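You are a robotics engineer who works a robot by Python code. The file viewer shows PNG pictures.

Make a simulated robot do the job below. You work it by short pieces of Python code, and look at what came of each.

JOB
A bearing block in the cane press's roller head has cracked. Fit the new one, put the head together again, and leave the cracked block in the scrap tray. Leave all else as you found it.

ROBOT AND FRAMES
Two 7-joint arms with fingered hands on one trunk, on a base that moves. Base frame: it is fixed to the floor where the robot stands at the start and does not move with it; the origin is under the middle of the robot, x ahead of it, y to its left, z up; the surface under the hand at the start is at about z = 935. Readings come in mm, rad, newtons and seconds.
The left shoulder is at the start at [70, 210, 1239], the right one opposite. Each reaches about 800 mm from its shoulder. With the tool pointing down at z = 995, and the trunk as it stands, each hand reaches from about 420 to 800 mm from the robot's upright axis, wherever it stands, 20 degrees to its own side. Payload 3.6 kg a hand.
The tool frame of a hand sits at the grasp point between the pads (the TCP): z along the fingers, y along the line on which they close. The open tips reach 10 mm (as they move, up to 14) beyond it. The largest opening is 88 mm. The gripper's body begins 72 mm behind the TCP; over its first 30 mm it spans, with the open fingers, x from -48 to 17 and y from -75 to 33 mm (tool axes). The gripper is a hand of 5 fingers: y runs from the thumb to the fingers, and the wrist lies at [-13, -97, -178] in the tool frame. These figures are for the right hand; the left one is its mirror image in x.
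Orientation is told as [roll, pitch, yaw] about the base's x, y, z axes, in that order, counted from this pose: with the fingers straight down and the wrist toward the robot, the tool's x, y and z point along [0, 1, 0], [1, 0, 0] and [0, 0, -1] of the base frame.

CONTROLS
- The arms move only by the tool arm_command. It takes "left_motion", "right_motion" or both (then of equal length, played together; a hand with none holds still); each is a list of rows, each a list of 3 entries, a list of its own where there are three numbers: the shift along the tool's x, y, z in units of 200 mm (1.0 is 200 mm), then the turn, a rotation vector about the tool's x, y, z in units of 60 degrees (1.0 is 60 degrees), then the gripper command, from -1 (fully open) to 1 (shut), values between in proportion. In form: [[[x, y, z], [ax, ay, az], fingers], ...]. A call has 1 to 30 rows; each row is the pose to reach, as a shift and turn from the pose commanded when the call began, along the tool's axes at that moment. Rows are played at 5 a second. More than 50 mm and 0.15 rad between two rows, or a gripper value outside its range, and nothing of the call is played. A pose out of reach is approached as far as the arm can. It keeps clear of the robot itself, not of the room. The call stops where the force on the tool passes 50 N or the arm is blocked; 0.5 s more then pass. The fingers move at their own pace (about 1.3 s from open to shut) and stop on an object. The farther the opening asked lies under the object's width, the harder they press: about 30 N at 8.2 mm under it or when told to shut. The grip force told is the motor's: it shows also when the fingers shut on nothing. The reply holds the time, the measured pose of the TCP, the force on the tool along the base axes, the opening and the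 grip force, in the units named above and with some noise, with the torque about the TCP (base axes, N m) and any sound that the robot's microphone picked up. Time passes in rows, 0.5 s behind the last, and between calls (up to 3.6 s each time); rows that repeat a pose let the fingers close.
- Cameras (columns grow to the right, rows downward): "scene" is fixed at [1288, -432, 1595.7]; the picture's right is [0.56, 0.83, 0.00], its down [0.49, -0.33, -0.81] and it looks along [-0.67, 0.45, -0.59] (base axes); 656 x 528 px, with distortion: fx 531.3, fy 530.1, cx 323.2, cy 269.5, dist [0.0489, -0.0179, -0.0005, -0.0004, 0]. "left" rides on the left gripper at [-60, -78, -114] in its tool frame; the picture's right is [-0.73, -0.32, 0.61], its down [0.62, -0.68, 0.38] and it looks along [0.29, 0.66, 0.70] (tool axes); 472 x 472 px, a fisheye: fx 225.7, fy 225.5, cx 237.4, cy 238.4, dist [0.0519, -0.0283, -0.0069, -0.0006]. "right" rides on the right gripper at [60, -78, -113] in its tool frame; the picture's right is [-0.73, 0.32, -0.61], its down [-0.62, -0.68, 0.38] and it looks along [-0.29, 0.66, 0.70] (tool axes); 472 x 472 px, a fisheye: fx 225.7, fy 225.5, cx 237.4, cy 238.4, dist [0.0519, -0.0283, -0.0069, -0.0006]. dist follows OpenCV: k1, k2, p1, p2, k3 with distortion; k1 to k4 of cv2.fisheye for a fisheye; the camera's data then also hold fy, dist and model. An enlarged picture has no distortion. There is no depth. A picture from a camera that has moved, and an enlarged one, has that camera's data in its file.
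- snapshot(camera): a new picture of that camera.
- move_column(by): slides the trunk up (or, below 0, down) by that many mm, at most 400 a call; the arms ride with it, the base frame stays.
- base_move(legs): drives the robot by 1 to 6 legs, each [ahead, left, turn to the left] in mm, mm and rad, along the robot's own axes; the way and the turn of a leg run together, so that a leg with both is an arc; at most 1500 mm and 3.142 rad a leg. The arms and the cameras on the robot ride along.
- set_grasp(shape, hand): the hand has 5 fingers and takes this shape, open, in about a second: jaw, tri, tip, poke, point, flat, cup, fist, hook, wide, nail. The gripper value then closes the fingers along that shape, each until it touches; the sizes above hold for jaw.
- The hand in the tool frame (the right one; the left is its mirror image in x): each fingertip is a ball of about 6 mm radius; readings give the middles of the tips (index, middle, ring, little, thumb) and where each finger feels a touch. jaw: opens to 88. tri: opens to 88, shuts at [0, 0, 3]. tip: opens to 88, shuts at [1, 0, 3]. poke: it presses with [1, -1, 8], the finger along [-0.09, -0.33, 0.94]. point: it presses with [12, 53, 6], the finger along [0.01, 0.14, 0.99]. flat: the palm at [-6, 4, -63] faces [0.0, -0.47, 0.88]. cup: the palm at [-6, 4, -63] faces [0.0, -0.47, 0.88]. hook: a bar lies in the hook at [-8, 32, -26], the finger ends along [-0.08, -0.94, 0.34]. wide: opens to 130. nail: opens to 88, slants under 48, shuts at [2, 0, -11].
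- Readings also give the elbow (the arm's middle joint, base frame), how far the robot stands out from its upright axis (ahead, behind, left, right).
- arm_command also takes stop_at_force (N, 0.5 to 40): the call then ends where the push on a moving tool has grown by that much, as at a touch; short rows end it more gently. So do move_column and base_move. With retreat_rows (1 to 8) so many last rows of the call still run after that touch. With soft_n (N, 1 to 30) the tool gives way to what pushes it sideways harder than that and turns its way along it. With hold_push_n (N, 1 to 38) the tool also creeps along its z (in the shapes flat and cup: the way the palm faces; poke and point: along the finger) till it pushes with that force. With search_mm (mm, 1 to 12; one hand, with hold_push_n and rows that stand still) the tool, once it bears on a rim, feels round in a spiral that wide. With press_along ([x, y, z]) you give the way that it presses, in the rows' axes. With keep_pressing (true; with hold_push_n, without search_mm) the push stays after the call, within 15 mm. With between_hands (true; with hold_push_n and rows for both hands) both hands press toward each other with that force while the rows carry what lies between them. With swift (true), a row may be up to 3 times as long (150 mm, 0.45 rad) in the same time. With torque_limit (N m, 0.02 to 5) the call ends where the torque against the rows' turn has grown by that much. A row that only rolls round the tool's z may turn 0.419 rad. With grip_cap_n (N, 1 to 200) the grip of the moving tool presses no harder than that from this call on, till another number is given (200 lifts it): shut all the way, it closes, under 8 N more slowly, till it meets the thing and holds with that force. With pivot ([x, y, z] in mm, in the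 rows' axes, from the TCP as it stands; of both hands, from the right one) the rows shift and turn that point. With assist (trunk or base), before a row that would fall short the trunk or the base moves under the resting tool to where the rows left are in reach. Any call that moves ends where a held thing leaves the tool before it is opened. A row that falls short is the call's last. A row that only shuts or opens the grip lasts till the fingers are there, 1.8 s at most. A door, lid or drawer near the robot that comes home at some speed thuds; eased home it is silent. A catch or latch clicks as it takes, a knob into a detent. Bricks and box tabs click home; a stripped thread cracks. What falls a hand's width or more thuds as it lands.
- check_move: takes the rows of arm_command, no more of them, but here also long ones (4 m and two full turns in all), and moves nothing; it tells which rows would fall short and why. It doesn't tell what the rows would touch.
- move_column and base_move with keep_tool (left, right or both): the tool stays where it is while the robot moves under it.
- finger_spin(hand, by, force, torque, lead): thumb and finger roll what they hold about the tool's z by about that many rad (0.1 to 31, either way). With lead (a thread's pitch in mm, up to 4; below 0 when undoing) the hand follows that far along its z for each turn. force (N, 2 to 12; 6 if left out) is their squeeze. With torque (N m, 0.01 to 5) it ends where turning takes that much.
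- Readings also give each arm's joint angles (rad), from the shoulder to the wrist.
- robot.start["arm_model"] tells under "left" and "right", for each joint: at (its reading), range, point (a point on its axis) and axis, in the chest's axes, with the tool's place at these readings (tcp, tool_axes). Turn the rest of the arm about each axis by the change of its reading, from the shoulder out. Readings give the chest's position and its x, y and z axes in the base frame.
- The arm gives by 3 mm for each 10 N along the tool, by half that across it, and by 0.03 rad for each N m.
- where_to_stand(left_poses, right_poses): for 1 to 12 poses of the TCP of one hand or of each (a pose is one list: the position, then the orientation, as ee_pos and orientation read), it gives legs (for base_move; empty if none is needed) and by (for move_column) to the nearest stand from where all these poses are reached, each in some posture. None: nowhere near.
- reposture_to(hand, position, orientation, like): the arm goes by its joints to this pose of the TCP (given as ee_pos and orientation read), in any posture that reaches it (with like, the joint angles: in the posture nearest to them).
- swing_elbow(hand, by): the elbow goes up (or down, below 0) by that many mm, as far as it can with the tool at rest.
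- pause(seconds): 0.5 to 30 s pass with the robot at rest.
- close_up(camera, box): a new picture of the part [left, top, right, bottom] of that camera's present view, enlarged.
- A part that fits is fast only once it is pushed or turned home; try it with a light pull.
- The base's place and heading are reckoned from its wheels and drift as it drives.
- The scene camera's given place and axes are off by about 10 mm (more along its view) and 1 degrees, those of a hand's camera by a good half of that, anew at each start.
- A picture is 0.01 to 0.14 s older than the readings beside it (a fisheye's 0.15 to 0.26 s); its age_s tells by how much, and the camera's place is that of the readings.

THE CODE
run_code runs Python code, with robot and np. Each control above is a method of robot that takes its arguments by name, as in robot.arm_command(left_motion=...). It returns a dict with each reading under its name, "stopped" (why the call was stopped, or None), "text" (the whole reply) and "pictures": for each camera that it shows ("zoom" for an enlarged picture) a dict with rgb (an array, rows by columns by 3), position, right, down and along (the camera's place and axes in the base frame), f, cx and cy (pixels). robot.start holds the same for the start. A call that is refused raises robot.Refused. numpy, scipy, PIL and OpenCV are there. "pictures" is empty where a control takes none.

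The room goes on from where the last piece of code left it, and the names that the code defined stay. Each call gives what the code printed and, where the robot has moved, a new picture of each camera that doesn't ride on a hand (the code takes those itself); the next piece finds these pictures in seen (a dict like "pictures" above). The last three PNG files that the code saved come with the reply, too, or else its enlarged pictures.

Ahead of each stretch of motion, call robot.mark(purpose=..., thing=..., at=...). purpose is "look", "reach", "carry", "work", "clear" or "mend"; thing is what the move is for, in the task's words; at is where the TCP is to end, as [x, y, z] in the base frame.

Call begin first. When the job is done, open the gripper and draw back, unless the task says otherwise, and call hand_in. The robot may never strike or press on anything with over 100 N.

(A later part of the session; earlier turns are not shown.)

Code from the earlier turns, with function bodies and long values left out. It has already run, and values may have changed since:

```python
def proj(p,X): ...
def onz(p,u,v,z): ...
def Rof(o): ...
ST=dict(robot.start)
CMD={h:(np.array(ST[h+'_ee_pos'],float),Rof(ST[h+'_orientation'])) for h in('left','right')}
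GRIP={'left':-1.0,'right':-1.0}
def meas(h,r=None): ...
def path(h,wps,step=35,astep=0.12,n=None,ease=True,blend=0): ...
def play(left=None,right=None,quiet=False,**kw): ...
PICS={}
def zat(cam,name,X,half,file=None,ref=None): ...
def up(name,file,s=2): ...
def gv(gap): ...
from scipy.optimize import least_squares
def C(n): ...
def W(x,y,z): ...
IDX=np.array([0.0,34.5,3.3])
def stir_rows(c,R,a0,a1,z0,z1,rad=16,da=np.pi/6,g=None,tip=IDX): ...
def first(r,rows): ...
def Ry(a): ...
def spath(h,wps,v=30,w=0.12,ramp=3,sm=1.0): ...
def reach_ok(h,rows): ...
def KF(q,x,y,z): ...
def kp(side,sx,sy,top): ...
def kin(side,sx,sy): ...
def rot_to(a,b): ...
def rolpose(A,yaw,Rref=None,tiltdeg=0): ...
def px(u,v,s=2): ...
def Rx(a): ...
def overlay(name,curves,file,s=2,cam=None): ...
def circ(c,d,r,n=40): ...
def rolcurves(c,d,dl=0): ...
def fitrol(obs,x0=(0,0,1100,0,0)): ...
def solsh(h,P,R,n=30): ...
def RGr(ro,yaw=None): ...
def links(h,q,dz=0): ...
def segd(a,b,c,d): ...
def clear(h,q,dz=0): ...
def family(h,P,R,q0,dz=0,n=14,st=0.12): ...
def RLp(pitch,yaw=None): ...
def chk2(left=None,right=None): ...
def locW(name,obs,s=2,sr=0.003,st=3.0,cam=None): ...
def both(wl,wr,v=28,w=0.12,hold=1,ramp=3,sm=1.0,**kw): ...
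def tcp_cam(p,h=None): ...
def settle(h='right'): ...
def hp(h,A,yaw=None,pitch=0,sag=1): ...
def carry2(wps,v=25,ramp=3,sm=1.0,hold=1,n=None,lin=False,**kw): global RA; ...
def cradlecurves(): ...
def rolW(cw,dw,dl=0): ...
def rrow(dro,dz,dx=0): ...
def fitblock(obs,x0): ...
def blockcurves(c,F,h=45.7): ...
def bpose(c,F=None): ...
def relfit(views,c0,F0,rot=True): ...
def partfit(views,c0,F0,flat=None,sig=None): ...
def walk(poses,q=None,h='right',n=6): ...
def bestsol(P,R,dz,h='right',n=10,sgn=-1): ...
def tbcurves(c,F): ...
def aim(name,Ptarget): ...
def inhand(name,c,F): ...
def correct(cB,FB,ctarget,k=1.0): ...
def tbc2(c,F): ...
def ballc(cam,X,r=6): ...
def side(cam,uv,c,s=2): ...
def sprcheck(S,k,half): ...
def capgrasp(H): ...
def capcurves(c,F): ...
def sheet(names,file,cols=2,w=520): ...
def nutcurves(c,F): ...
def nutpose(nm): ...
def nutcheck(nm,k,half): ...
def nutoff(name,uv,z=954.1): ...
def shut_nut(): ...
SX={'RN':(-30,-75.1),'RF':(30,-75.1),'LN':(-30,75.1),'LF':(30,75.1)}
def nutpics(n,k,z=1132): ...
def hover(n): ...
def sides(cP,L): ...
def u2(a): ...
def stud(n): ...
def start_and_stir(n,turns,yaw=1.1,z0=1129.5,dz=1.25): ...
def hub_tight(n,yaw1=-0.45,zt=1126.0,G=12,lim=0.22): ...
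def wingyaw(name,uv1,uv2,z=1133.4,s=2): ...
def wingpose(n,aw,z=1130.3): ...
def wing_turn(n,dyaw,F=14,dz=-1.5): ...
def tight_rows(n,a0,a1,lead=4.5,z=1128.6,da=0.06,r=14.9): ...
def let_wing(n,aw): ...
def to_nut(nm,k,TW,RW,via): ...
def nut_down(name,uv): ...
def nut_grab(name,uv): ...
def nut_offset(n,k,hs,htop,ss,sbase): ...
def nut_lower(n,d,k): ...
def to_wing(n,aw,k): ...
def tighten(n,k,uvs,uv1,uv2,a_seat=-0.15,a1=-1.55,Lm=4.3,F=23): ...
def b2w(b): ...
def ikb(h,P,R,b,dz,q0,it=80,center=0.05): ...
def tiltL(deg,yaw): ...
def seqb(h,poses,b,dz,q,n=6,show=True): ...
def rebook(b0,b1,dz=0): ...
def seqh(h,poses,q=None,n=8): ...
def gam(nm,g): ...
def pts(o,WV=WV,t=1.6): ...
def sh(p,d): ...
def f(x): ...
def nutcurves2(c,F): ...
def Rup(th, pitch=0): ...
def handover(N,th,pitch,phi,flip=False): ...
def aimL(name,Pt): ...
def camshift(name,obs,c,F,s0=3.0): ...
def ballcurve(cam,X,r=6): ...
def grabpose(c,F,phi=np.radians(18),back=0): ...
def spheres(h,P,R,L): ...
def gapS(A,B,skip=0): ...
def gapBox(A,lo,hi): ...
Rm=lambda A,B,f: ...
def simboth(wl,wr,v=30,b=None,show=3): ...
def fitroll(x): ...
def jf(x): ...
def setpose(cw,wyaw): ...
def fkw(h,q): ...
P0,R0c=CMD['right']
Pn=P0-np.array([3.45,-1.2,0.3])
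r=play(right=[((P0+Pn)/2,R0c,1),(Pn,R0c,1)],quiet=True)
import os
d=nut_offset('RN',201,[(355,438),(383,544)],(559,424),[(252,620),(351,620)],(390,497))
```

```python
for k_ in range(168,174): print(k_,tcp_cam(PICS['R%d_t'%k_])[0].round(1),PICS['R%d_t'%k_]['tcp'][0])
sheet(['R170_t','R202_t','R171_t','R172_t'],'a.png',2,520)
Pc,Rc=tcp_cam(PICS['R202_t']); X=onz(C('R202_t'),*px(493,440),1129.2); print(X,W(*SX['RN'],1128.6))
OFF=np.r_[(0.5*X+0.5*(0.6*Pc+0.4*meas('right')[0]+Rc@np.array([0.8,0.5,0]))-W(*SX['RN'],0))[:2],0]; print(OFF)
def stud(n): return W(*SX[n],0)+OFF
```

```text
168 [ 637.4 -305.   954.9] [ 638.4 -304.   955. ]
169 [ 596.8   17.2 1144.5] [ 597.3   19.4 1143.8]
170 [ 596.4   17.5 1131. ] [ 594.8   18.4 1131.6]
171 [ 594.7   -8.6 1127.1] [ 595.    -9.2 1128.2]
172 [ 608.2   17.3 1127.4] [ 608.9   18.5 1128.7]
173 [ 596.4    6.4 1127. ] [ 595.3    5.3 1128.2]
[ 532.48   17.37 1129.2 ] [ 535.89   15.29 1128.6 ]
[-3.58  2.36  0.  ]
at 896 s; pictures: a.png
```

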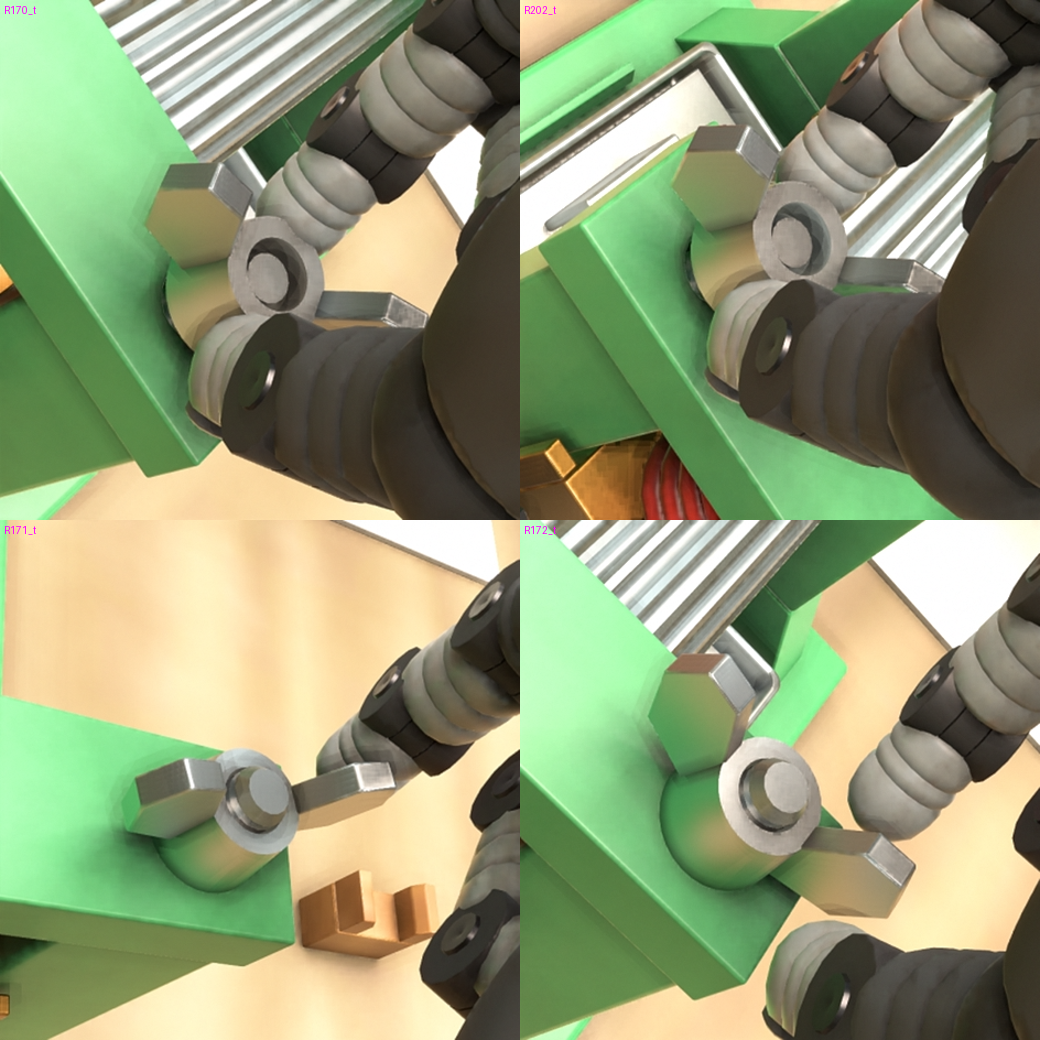

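```python
a1,z1=start_and_stir('RN',4.0,z0=1129.2,dz=1.2); print(a1,z1,ST['right_joint angles'],ST['right_elbow'])
nutpics('RN',203,1124); os.remove('l.png'); print(tcp_cam(PICS['R203_t'])[0],CMD['right'][0])
```

```text
t=898.4 stopped=None
 right pos [533.1, 17.4, 1130.5] ori [0.007, 0.005, 1.1] F [0.2, 1.2, 0.0] T [-0.03, 0.03, 0.03] gap 9.5 gf 4.5
 right_touch: [[0.0, 6.8, 3.8], None, None, None, [0.2, -6.8, 3.1]]
 right joints allow a turn about the tool's z of: [2.094, -1.571]
 stops so far: 1, the hardest at 58 N
[[-0.1, 10.6, 3.3], [-8.2, -3.1, -45.5], [-20.8, -4.0, -51.4], [-29.6, -5.8, -57.1], [-1.0, -12.1, 3.7]]
t=910.3 stopped=None
 right pos [531.9, -9.0, 1129.9] ori [0.004, 0.004, 1.104] F [-0.1, 2.6, 0.4] T [0.0, -0.01, 0.07] gap 60.9 gf 0.0
 right_touch: [[-2.4, 35.1, 3.3], None, None, None, None]
 right joints allow a turn about the tool's z of: [2.443, -1.745]
 stops so far: 1, the hardest at 58 N
51 [[-1.1, 38.5, 3.3], [-8.4, -2.8, -39.3], [-21.2, -6.6, -46.8], [-29.4, -7.2, -52.2], [-0.1, -35.5, 2.9]]
-25.082741228718344 1125.3600000000001 [2.021, 0.679, -1.855, 2.15, 1.552, -0.812, 0.543] [448.0, -389.7, 1350.9]
[ 533.27  -10.57 1129.12] [ 531.94  -12.33 1128.66]
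at 911 s; pictures: scene, r.png, s.png
```

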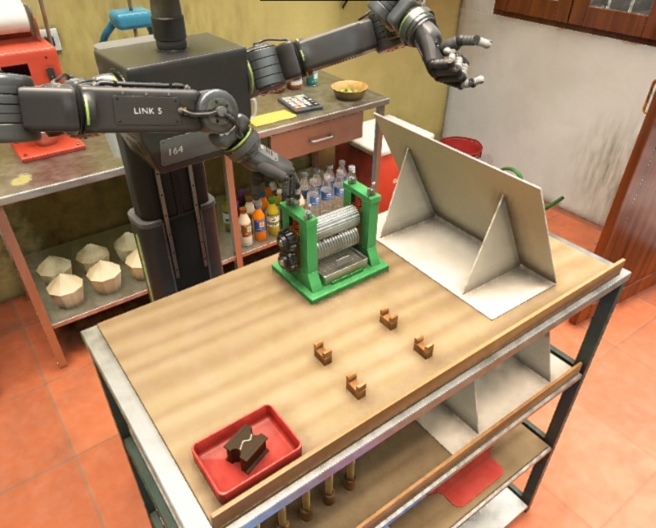

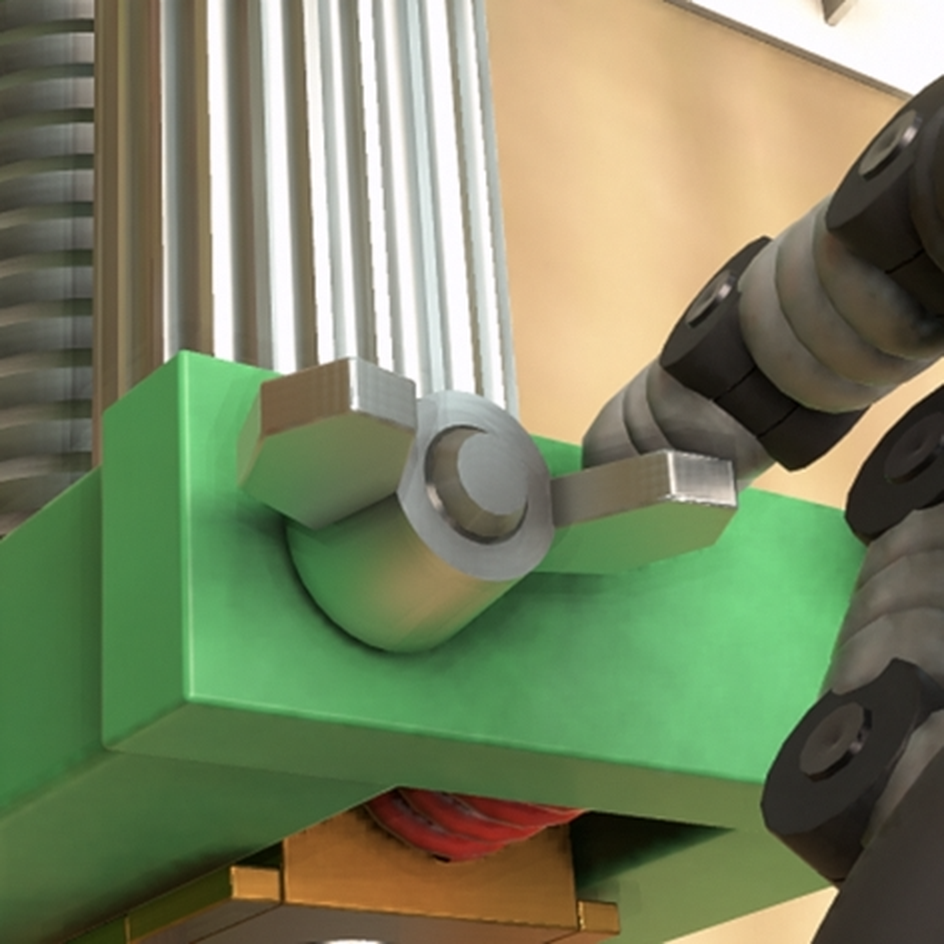

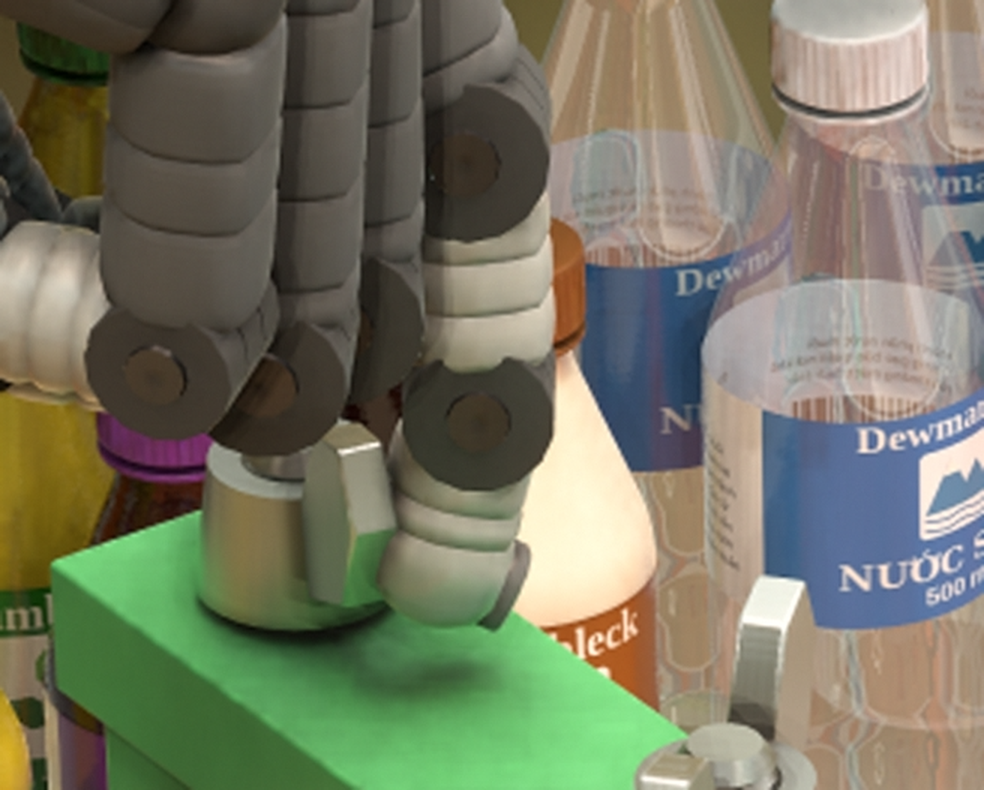

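```python
aw=wingyaw('R203_t',(702,479),(383,392)); print(aw)
to_wing('RN',aw-0.05,204); os.remove('l.png')
```

```text
0.017025228106922776
t=913.4 stopped=None
 right pos [546.3, 18.5, 1129.6] ori [-0.001, 0.002, 1.541] F [0.5, -2.7, -0.4] T [0.01, -0.02, 0.02] gap 17.6 gf 0.0
 right_touch: [None, None, None, None, [3.2, -15.1, -0.6]]
 right joints allow a turn about the tool's z of: [2.618, -1.222]
 stops so far: 1, the hardest at 58 N
[[-0.8, 14.5, 2.8], [-6.7, -3.4, -39.4], [-20.1, -6.6, -46.0], [-29.4, -7.2, -52.2], [-0.8, -18.3, 3.3]] [ 547.     17.17 1128.4 ] [ 545.94   16.65 1128.2 ]
at 913 s; pictures: scene, r.png, s.png
```

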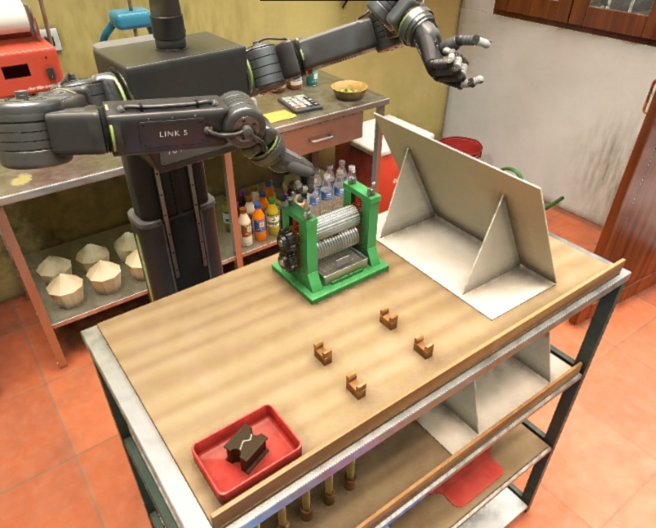

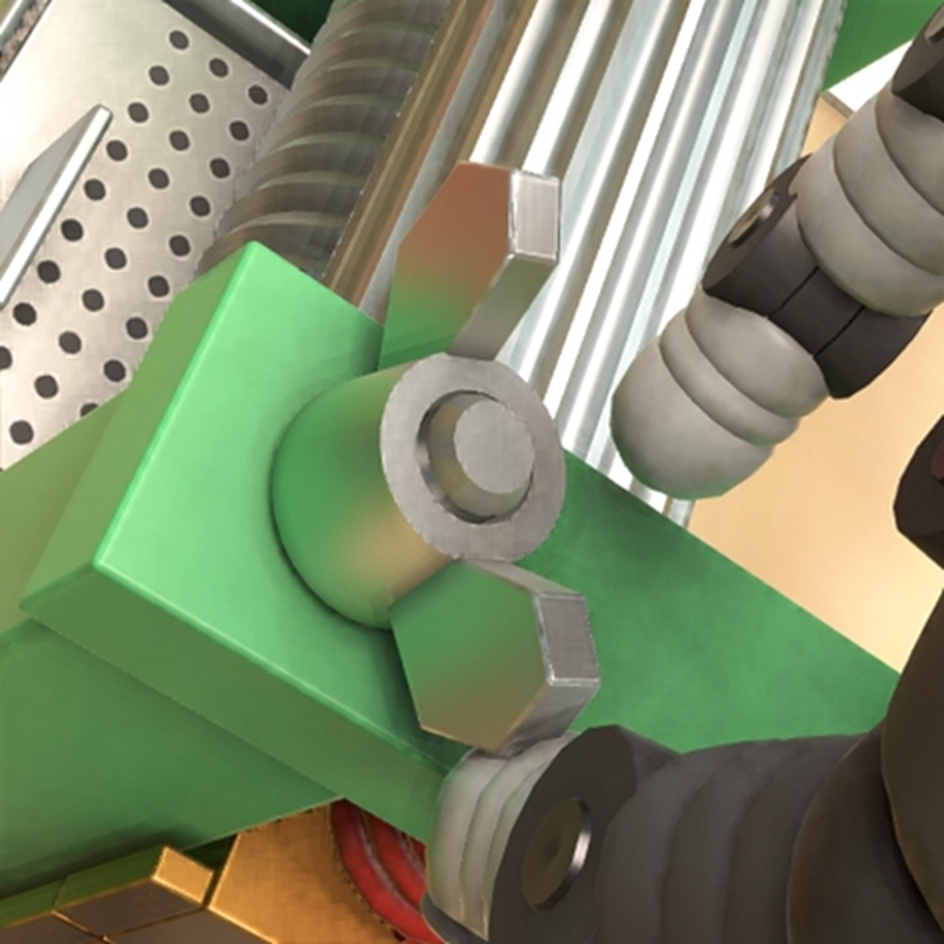

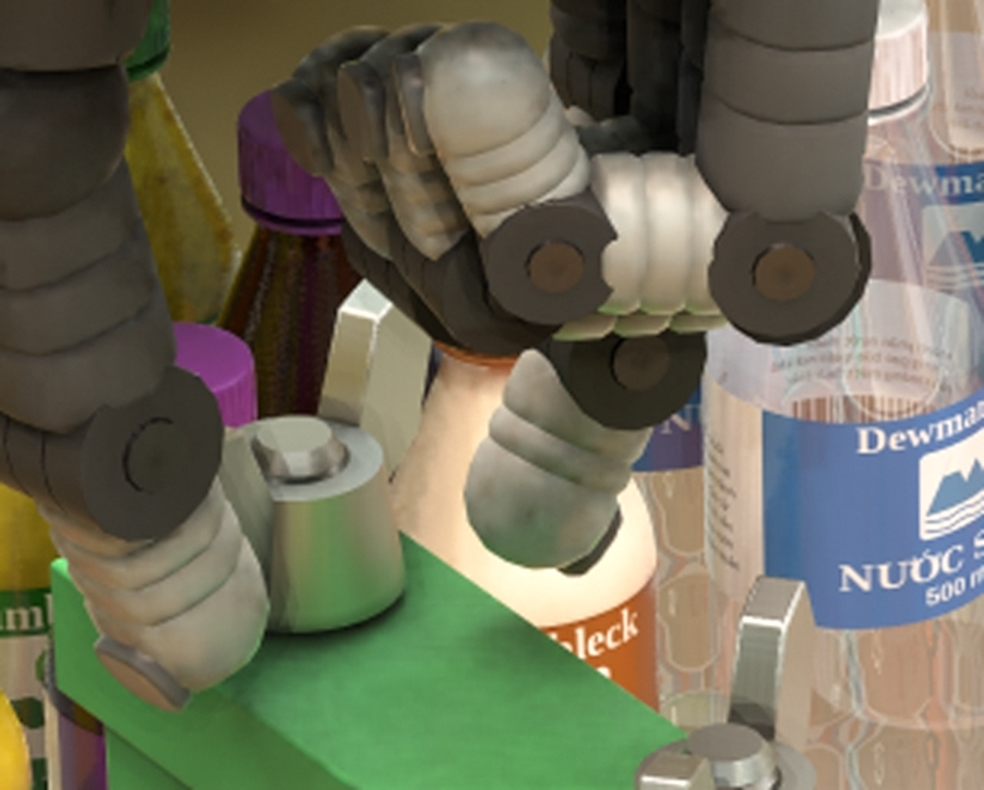

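```python
print(wingyaw('R204_t',(568,638),(533,215)))
for n in SX: zat('scene','S_p'+n,W(*SX[n],1122),9)
sheet(['S_p'+n for n in ('RN','RF','LN','LF')],'a.png',2,620)
def prot(name,uvs,uvh,s=2):
    cam=C(name); X=onz(cam,*px(*uvs,s),1128.6)
    return least_squares(lambda z: proj(cam,X-[0,0,z[0]])-px(*uvh,s),[3.]).x[0]
print(prot('R204_t',(493,447),(473,459)),prot('R203_t',(493,474),(476,487)),prot('R202_t',(493,440),(509,432)))
up('R172_t','b.png'); up('R171_t','c.png')
```

```text
-1.062099267671874
2.3780864275085833 2.098400312151026 -1.8259734953148743
at 913 s; pictures: a.png, b.png, c.png
```

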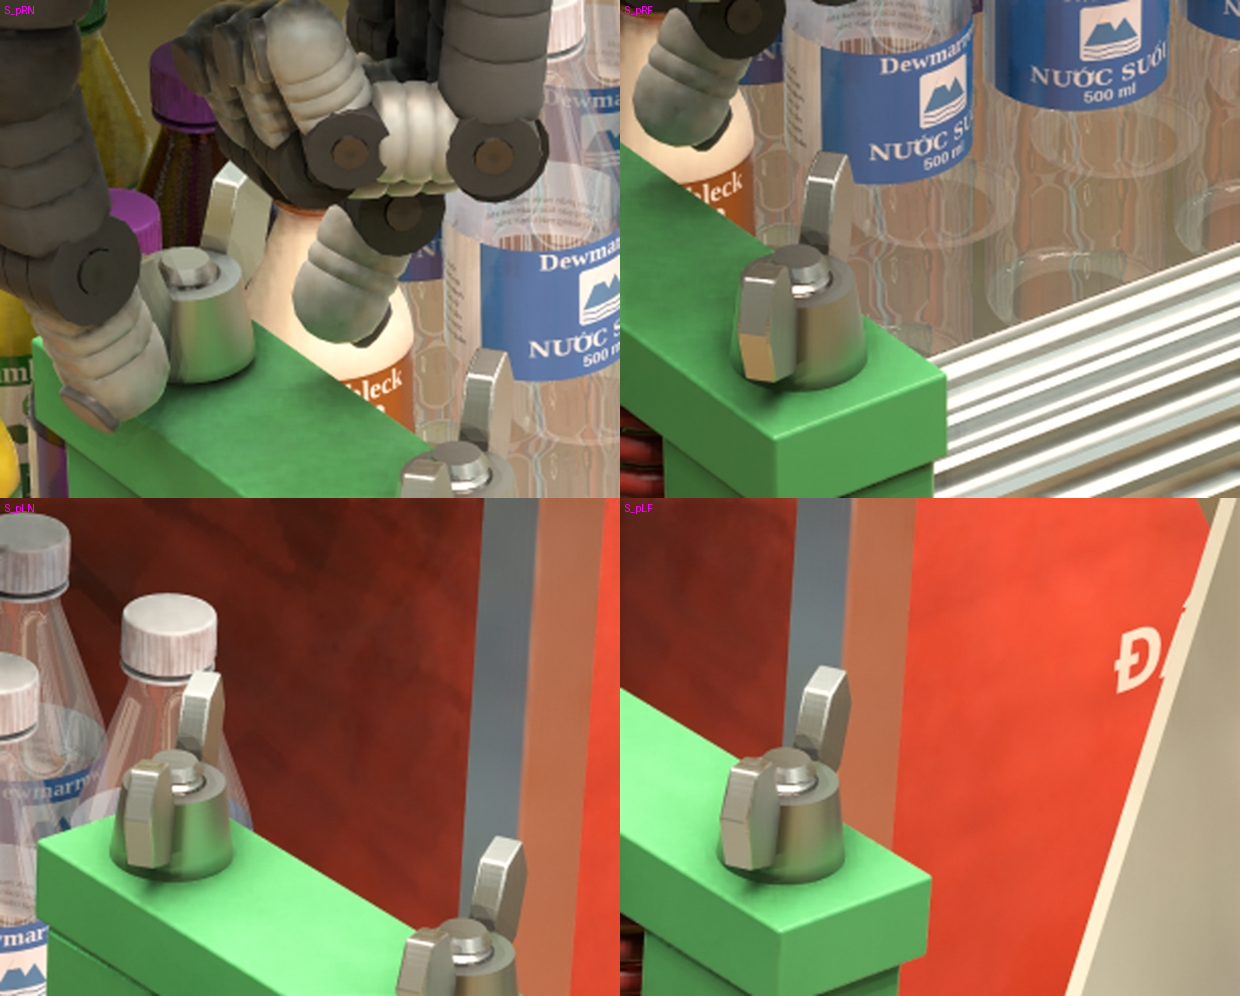

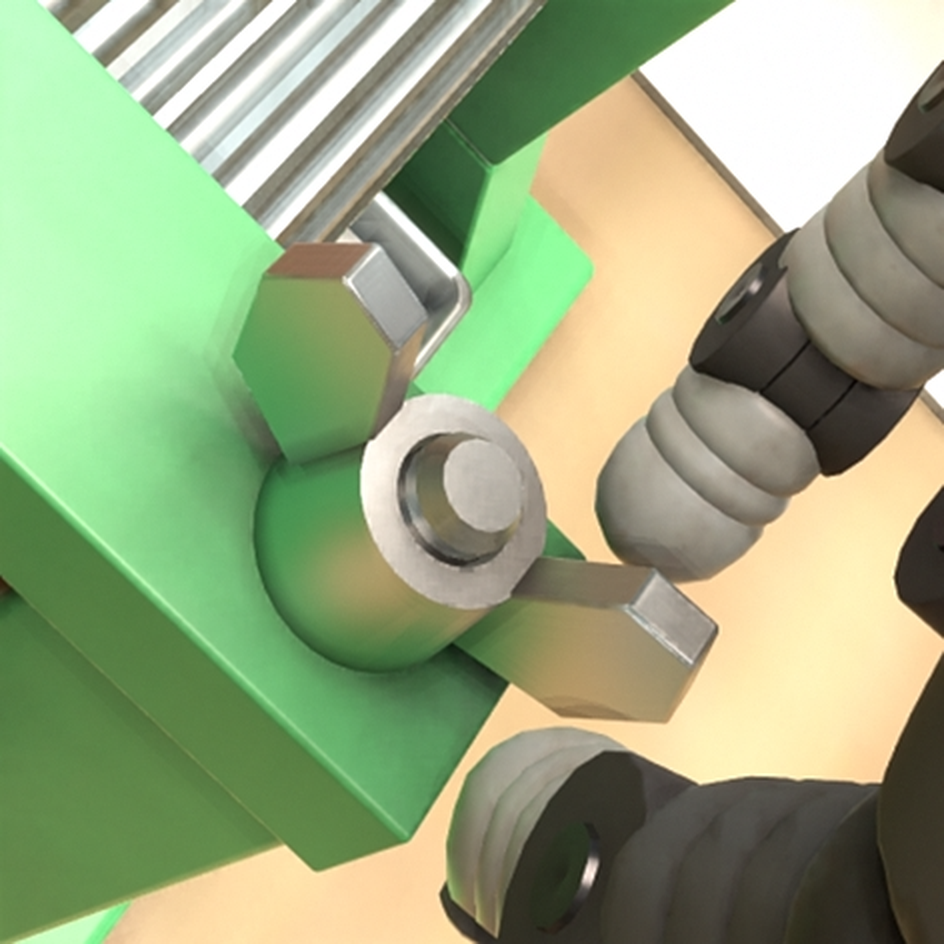

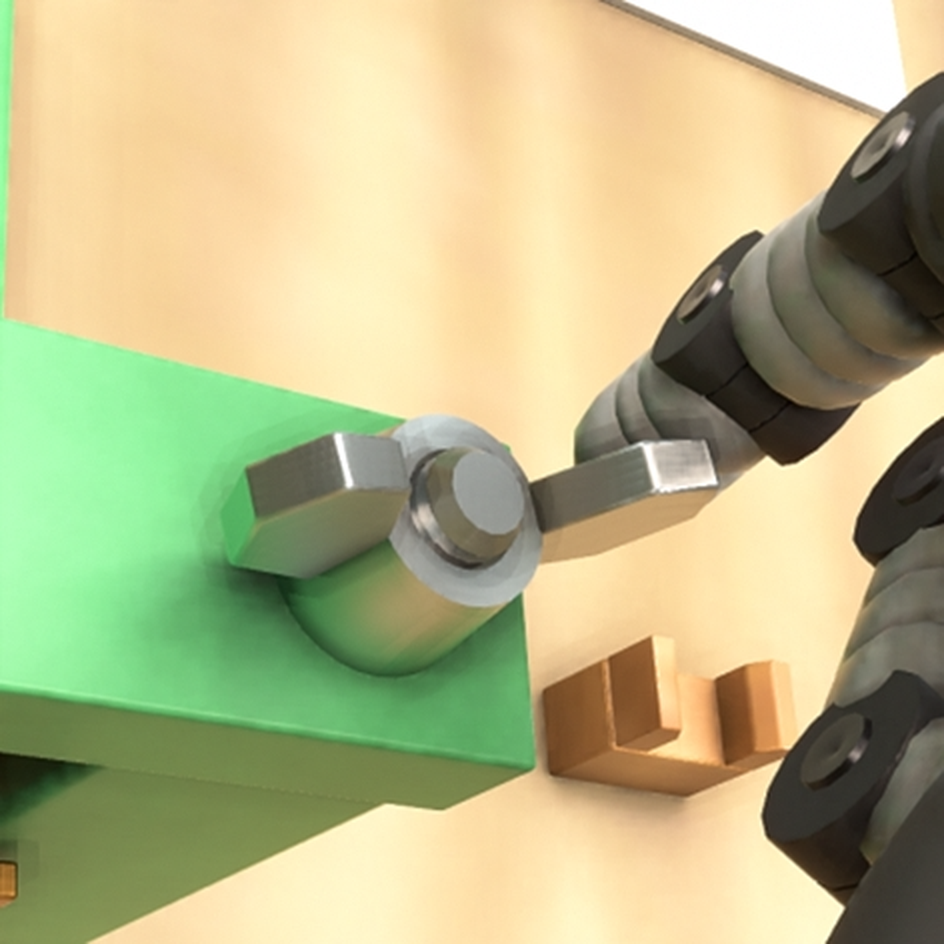

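```python
print(prot('R172_t',(483,485),(453,501)),IDX)
s=stud('RN'); Pc,Rc=tcp_cam(PICS['R204_t']); X=onz(C('R204_t'),*px(493,447),1128.8); print(X)
P0,R0c=CMD['right']; P0=np.r_[(Pc-(X-s))[:2],P0[2]]; print(P0-CMD['right'][0]); CMD['right']=(P0,R0c)
robot.mark(purpose='work',thing='wing nut',at=np.r_[s[:2],1126].tolist())
T0=np.r_[(s+15.6*u2(0.75))[:2],1126.3]-R0c@IDX
rows=[(P0+(T0-P0)*f_,R0c,gv(g_)) for f_,g_ in((0.2,28),(0.5,42),(0.8,56),(1,56))]
rows+=stir_rows(s,R0c,0.75,0.2-2*np.pi,1126.3,1125.6,rad=15.0,da=0.5,g=gv(56))
assert 'every row' in first(None,rows)
r=play(right=rows); print(len(rows),r['right_fingertips'])
nutpics('RN',205,1124); os.remove('l.png'); print(tcp_cam(PICS['R205_t'])[0],CMD['right'][0])
```

```text
3.40589966512766 [ 0.  34.5  3.3]
[ 532.98   17.06 1128.8 ]
[-1.73  0.07  0.  ]
t=917.6 stopped=None
 right pos [545.5, -11.3, 1128.0] ori [0.001, 0.001, 1.542] F [-3.1, 2.6, 0.2] T [0.02, -0.02, 0.1] gap 59.2 gf 0.0
 right_touch: [[-1.1, 35.9, 2.2], None, None, None, None]
 right joints allow a turn about the tool's z of: [2.793, -1.222]
 stops so far: 1, the hardest at 58 N
18 [[-1.2, 39.5, 3.4], [-7.1, -2.9, -39.2], [-20.1, -6.6, -46.0], [-29.4, -7.2, -52.2], [-0.1, -34.1, 2.9]]
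[ 547.5   -13.28 1128.57] [ 545.87  -13.85 1128.9 ]
at 918 s; pictures: scene, r.png, s.png
```

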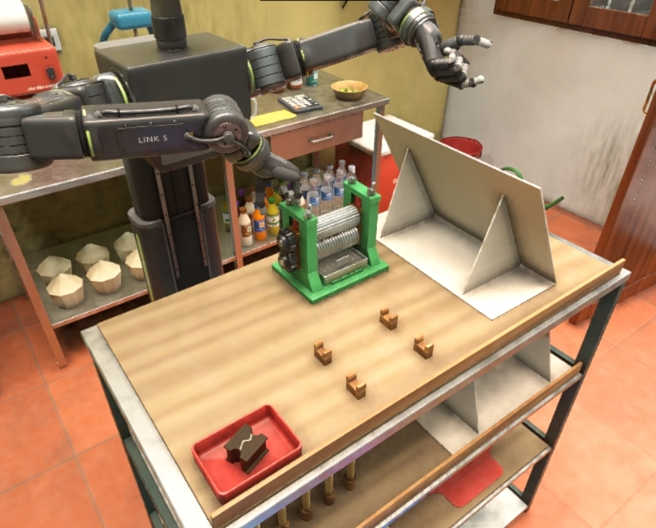

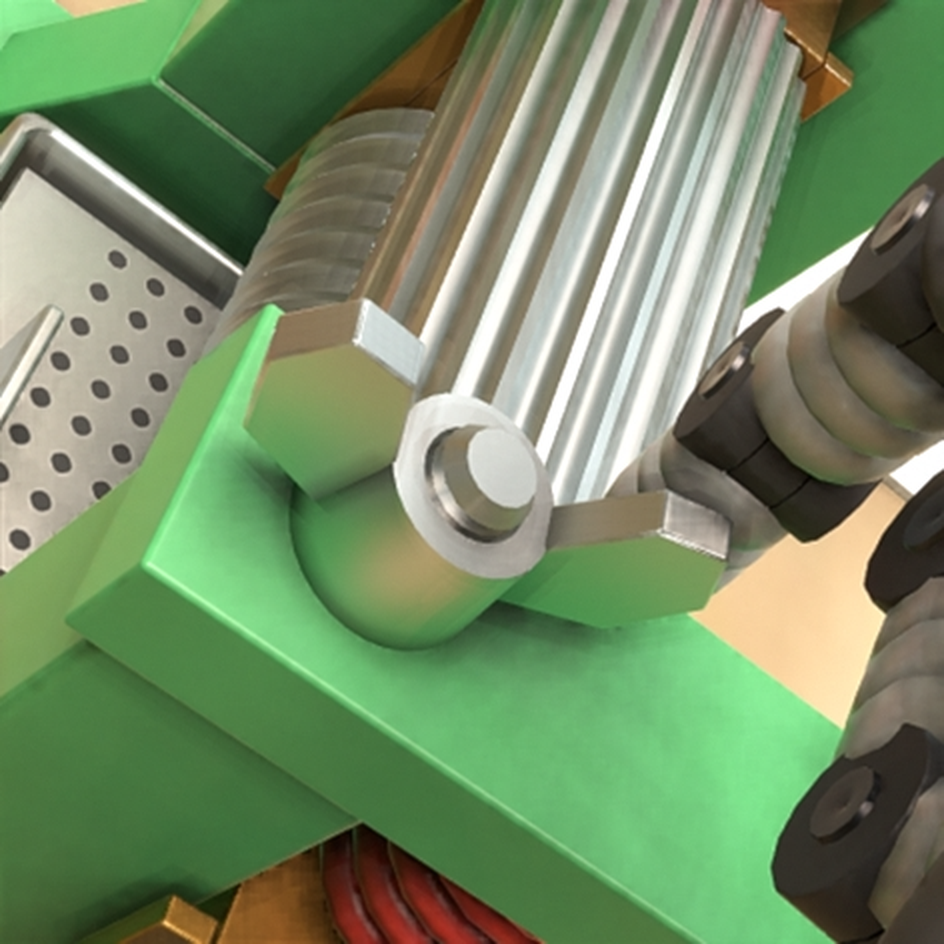

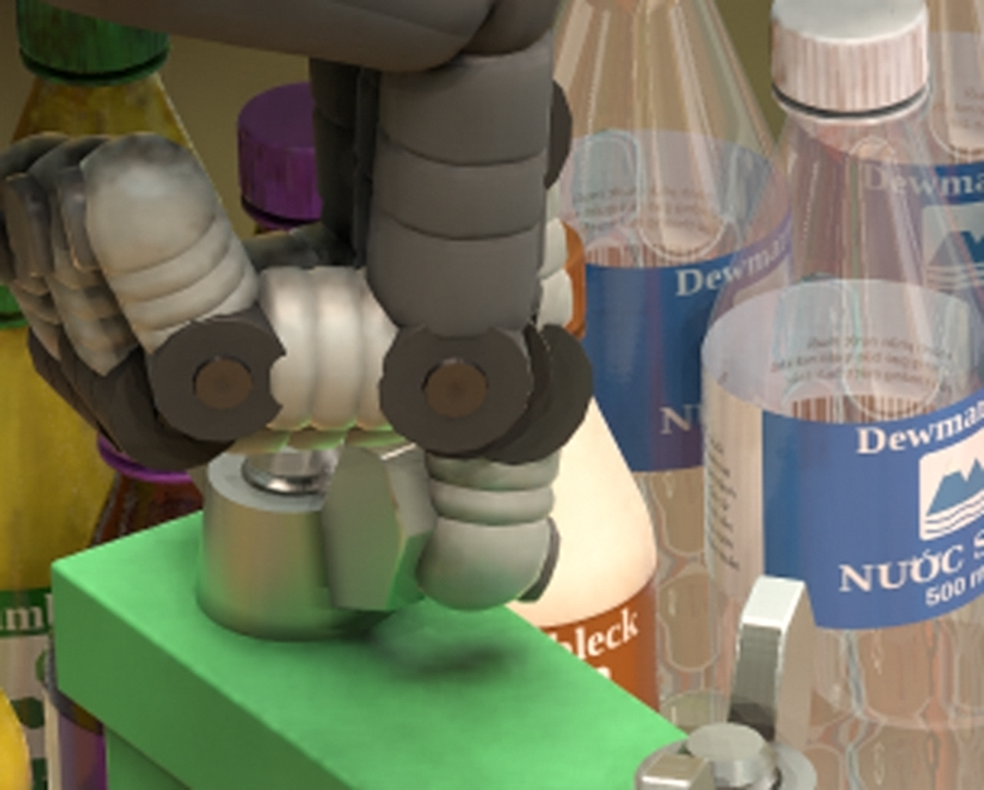

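```python
aw=wingyaw('R205_t',(697,525),(388,342)); print(aw,prot('R205_t',(502,467),(474,486)))
to_wing('RN',aw-0.05,206); os.remove('l.png')
```

```text
0.1861643693016954 3.3291713348496903
t=920.6 stopped=None
 right pos [546.8, 18.8, 1127.8] ori [0.001, -0.002, 1.703] F [0.7, -0.4, 0.2] T [0.05, 0.0, -0.01] gap 19.3 gf 0.0
 right joints allow a turn about the tool's z of: [2.793, -1.047]
 stops so far: 1, the hardest at 58 N
[[1.2, 14.5, 2.6], [-7.2, -2.8, -40.1], [-20.9, -6.1, -46.8], [-29.4, -7.2, -52.2], [0.6, -13.9, 1.6]] [ 546.87   19.65 1128.4 ] [ 545.87   18.96 1128.45]
at 921 s; pictures: scene, r.png, s.png
```

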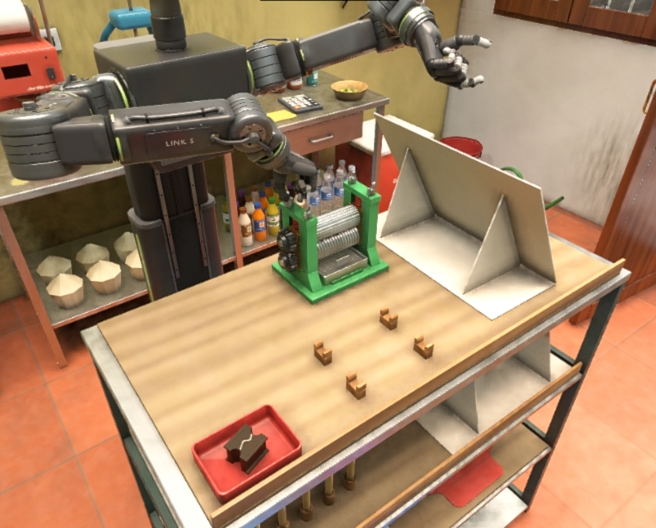

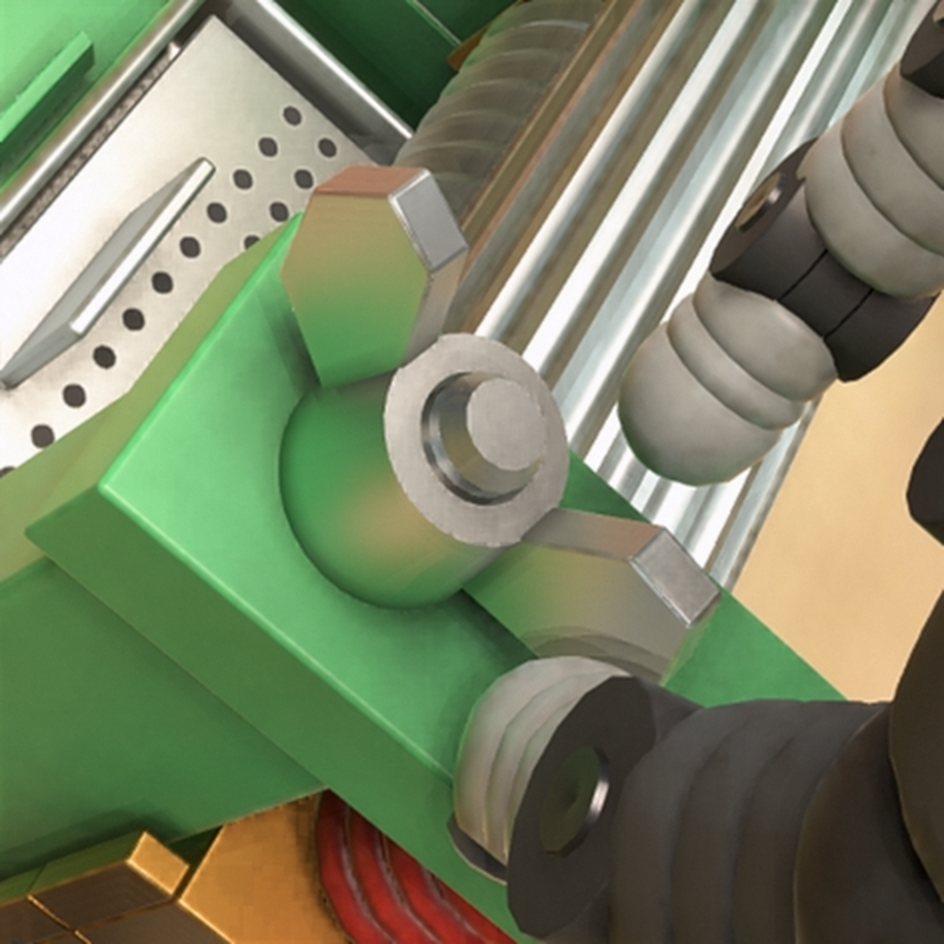

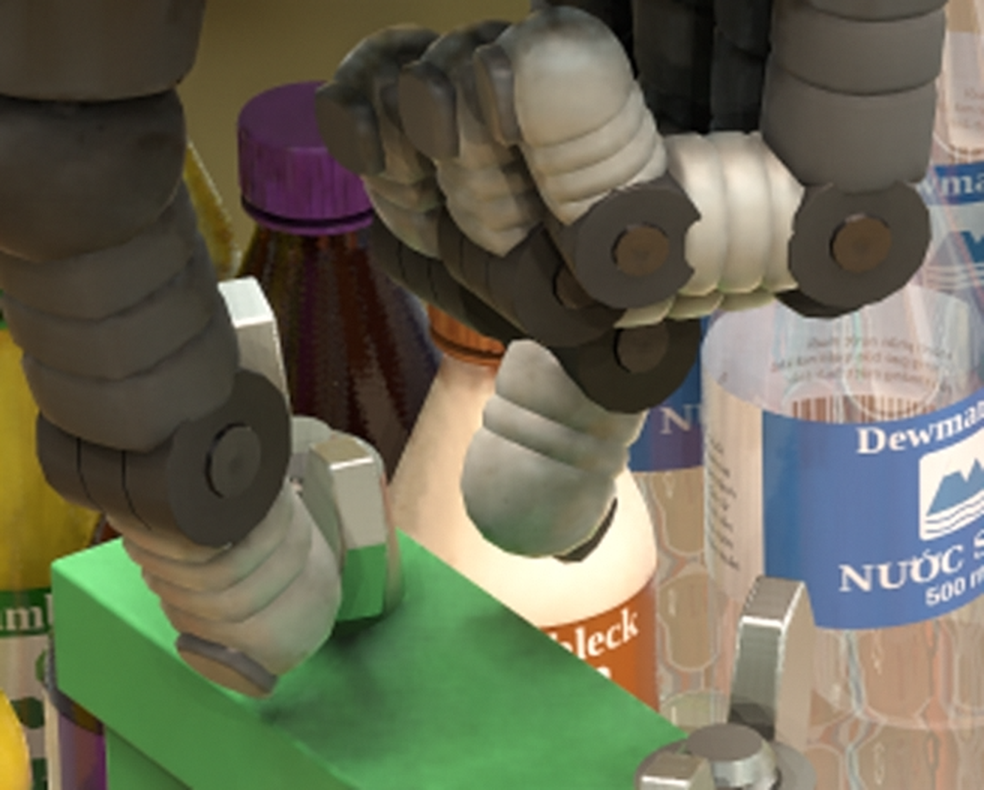

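```python
r=tighten('RN',206,(506,424),(675,578),(428,220),a_seat=0); os.remove('l.png'); print(r['right_joint angles'])
```

```text
wing -0.24371713391581035 book [-1.4  -1.65  0.  ]
[[2.1, 4.8, 1.9], [-6.9, -3.0, -48.9], [-21.3, -6.3, -52.7], [-30.3, -5.9, -58.0], [1.4, -4.9, 1.0]] 6.5
t=926.6 stopped=None
 right pos [535.5, 7.1, 1128.5] ori [0.005, 0.0, 0.019] F [18.4, 7.8, 0.7] T [0.08, -0.14, 0.07] gap 6.1 gf 24.6
 right_touch: [[1.1, 7.8, 2.8], None, None, None, [-2.1, 4.8, -2.0]]
 right joints allow a turn about the tool's z of: [1.222, -2.793]
 stops so far: 1, the hardest at 58 N
[[2.2, 10.2, 3.1], [-7.2, -2.0, -48.6], [-21.2, -3.9, -55.0], [-30.9, -4.2, -60.2], [-3.7, 0.9, -2.3]]
[2.318, 0.262, -2.03, 2.169, 1.408, -1.203, 1.988]
at 927 s; pictures: scene, r.png, s.png
```

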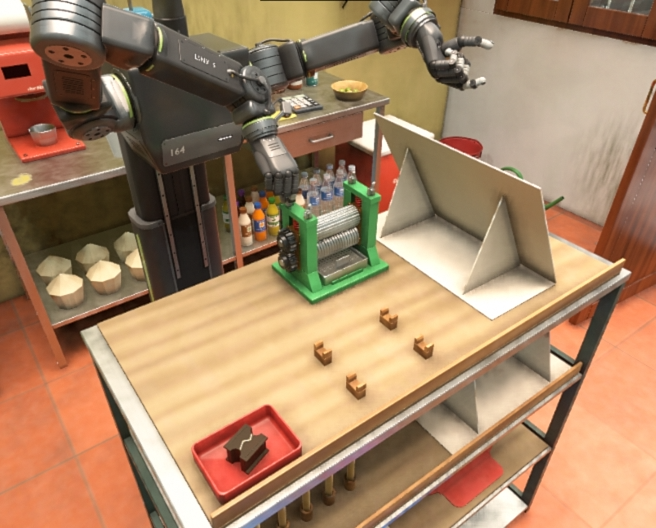

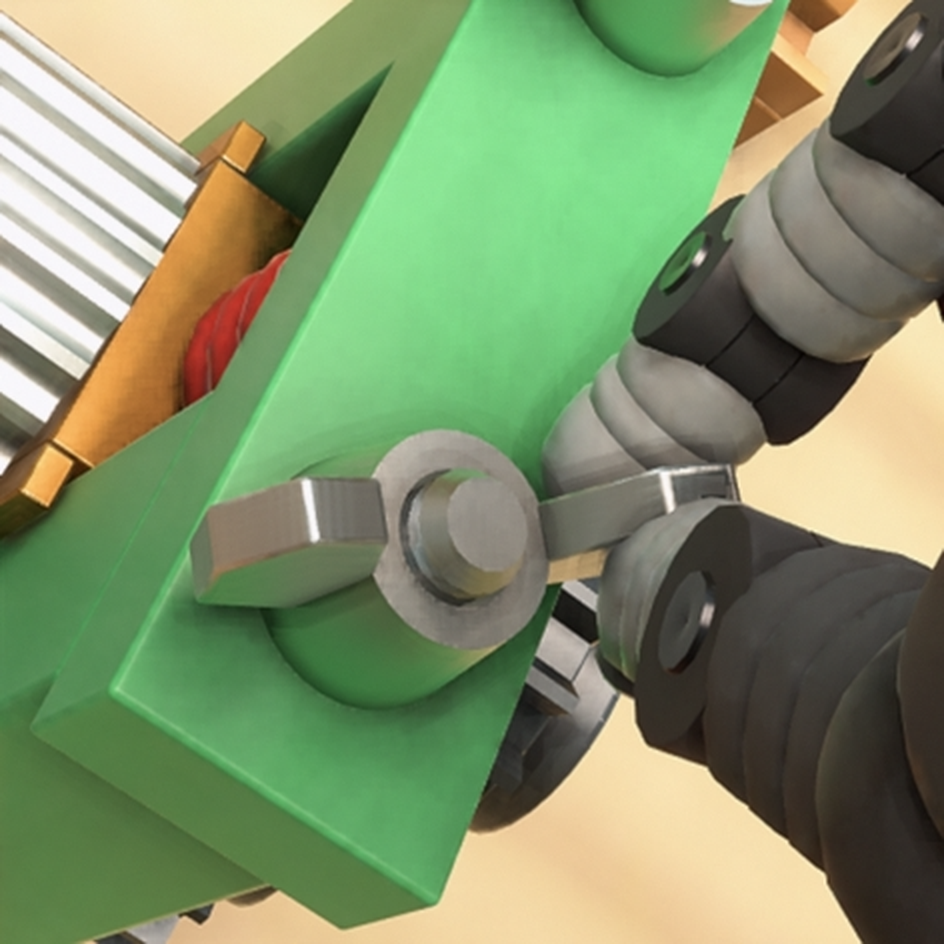

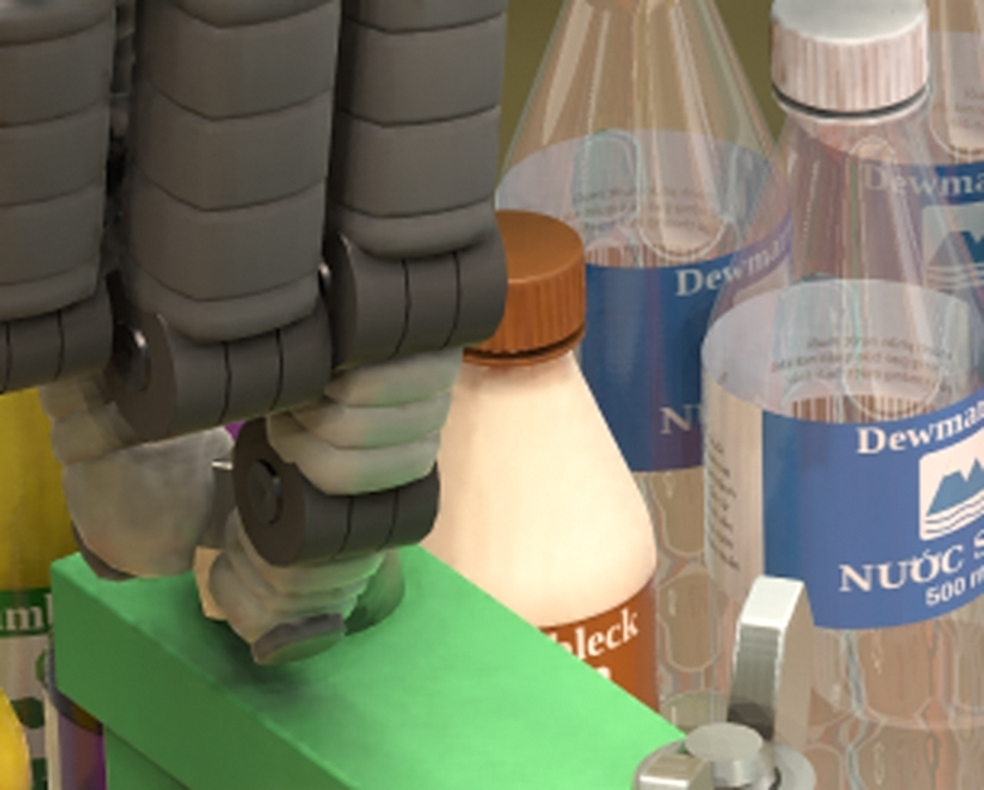

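```python
aw=wingyaw('R207_t',(701,484),(345,510)); print(aw)
TW,RW=wingpose('RN',aw,1129.5); PE=np.array([520,-230,1210.])
robot.mark(purpose='clear',thing='wing nut',at=PE.tolist())
rows=path('right',[(TW,RW,1)],n=5,ease=False)
rows=[(p,R,g_) for (p,R,_),g_ in zip(rows,(1,1,gv(6),gv(13),gv(19)))]+[(TW,RW,gv(24)),(TW+[0,0,2],RW,gv(26))]
sv=(CMD['right'],GRIP['right']); CMD['right']=(TW+[0,0,2],RW); GRIP['right']=gv(26)
rows+=spath('right',[(TW+[0,0,45],RW,gv(28)),(TW+[-5,-70,80],RW,gv(55)),(PE,Rof([0,0,0.5]),-1)],28,0.12); CMD['right'],GRIP['right']=sv
print(len(rows),first(None,rows)); assert 'every row' in first(None,rows)
r=play(right=rows,grip_cap_n=25,quiet=True)
print(r['stopped'],r['right_ee_pos'],r['right_force'],r['right_finger_gap'],r['left_finger_gap'],r['right_elbow'],r['stops so far'])
zat('scene','S_end',W(0,0,1050),75,'a.png')
for n in SX: zat('scene','S_q'+n,W(*SX[n],1122),9)
sheet(['S_q'+n for n in ('RN','RF','LN','LF')],'b.png',2,560)
zat('right','R_end',W(0,-60,1050),75); up('R_end','c.png')
```

```text
-0.8739811095825767
21 every row is in reach
None [516.2, -231.9, 1212.1] [0.1, 0.7, -0.6] 85.6 42.7 [286.6, -530.1, 1312.3] 1, the hardest at 58 N
at 932 s; pictures: scene, a.png, b.png, c.png
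```

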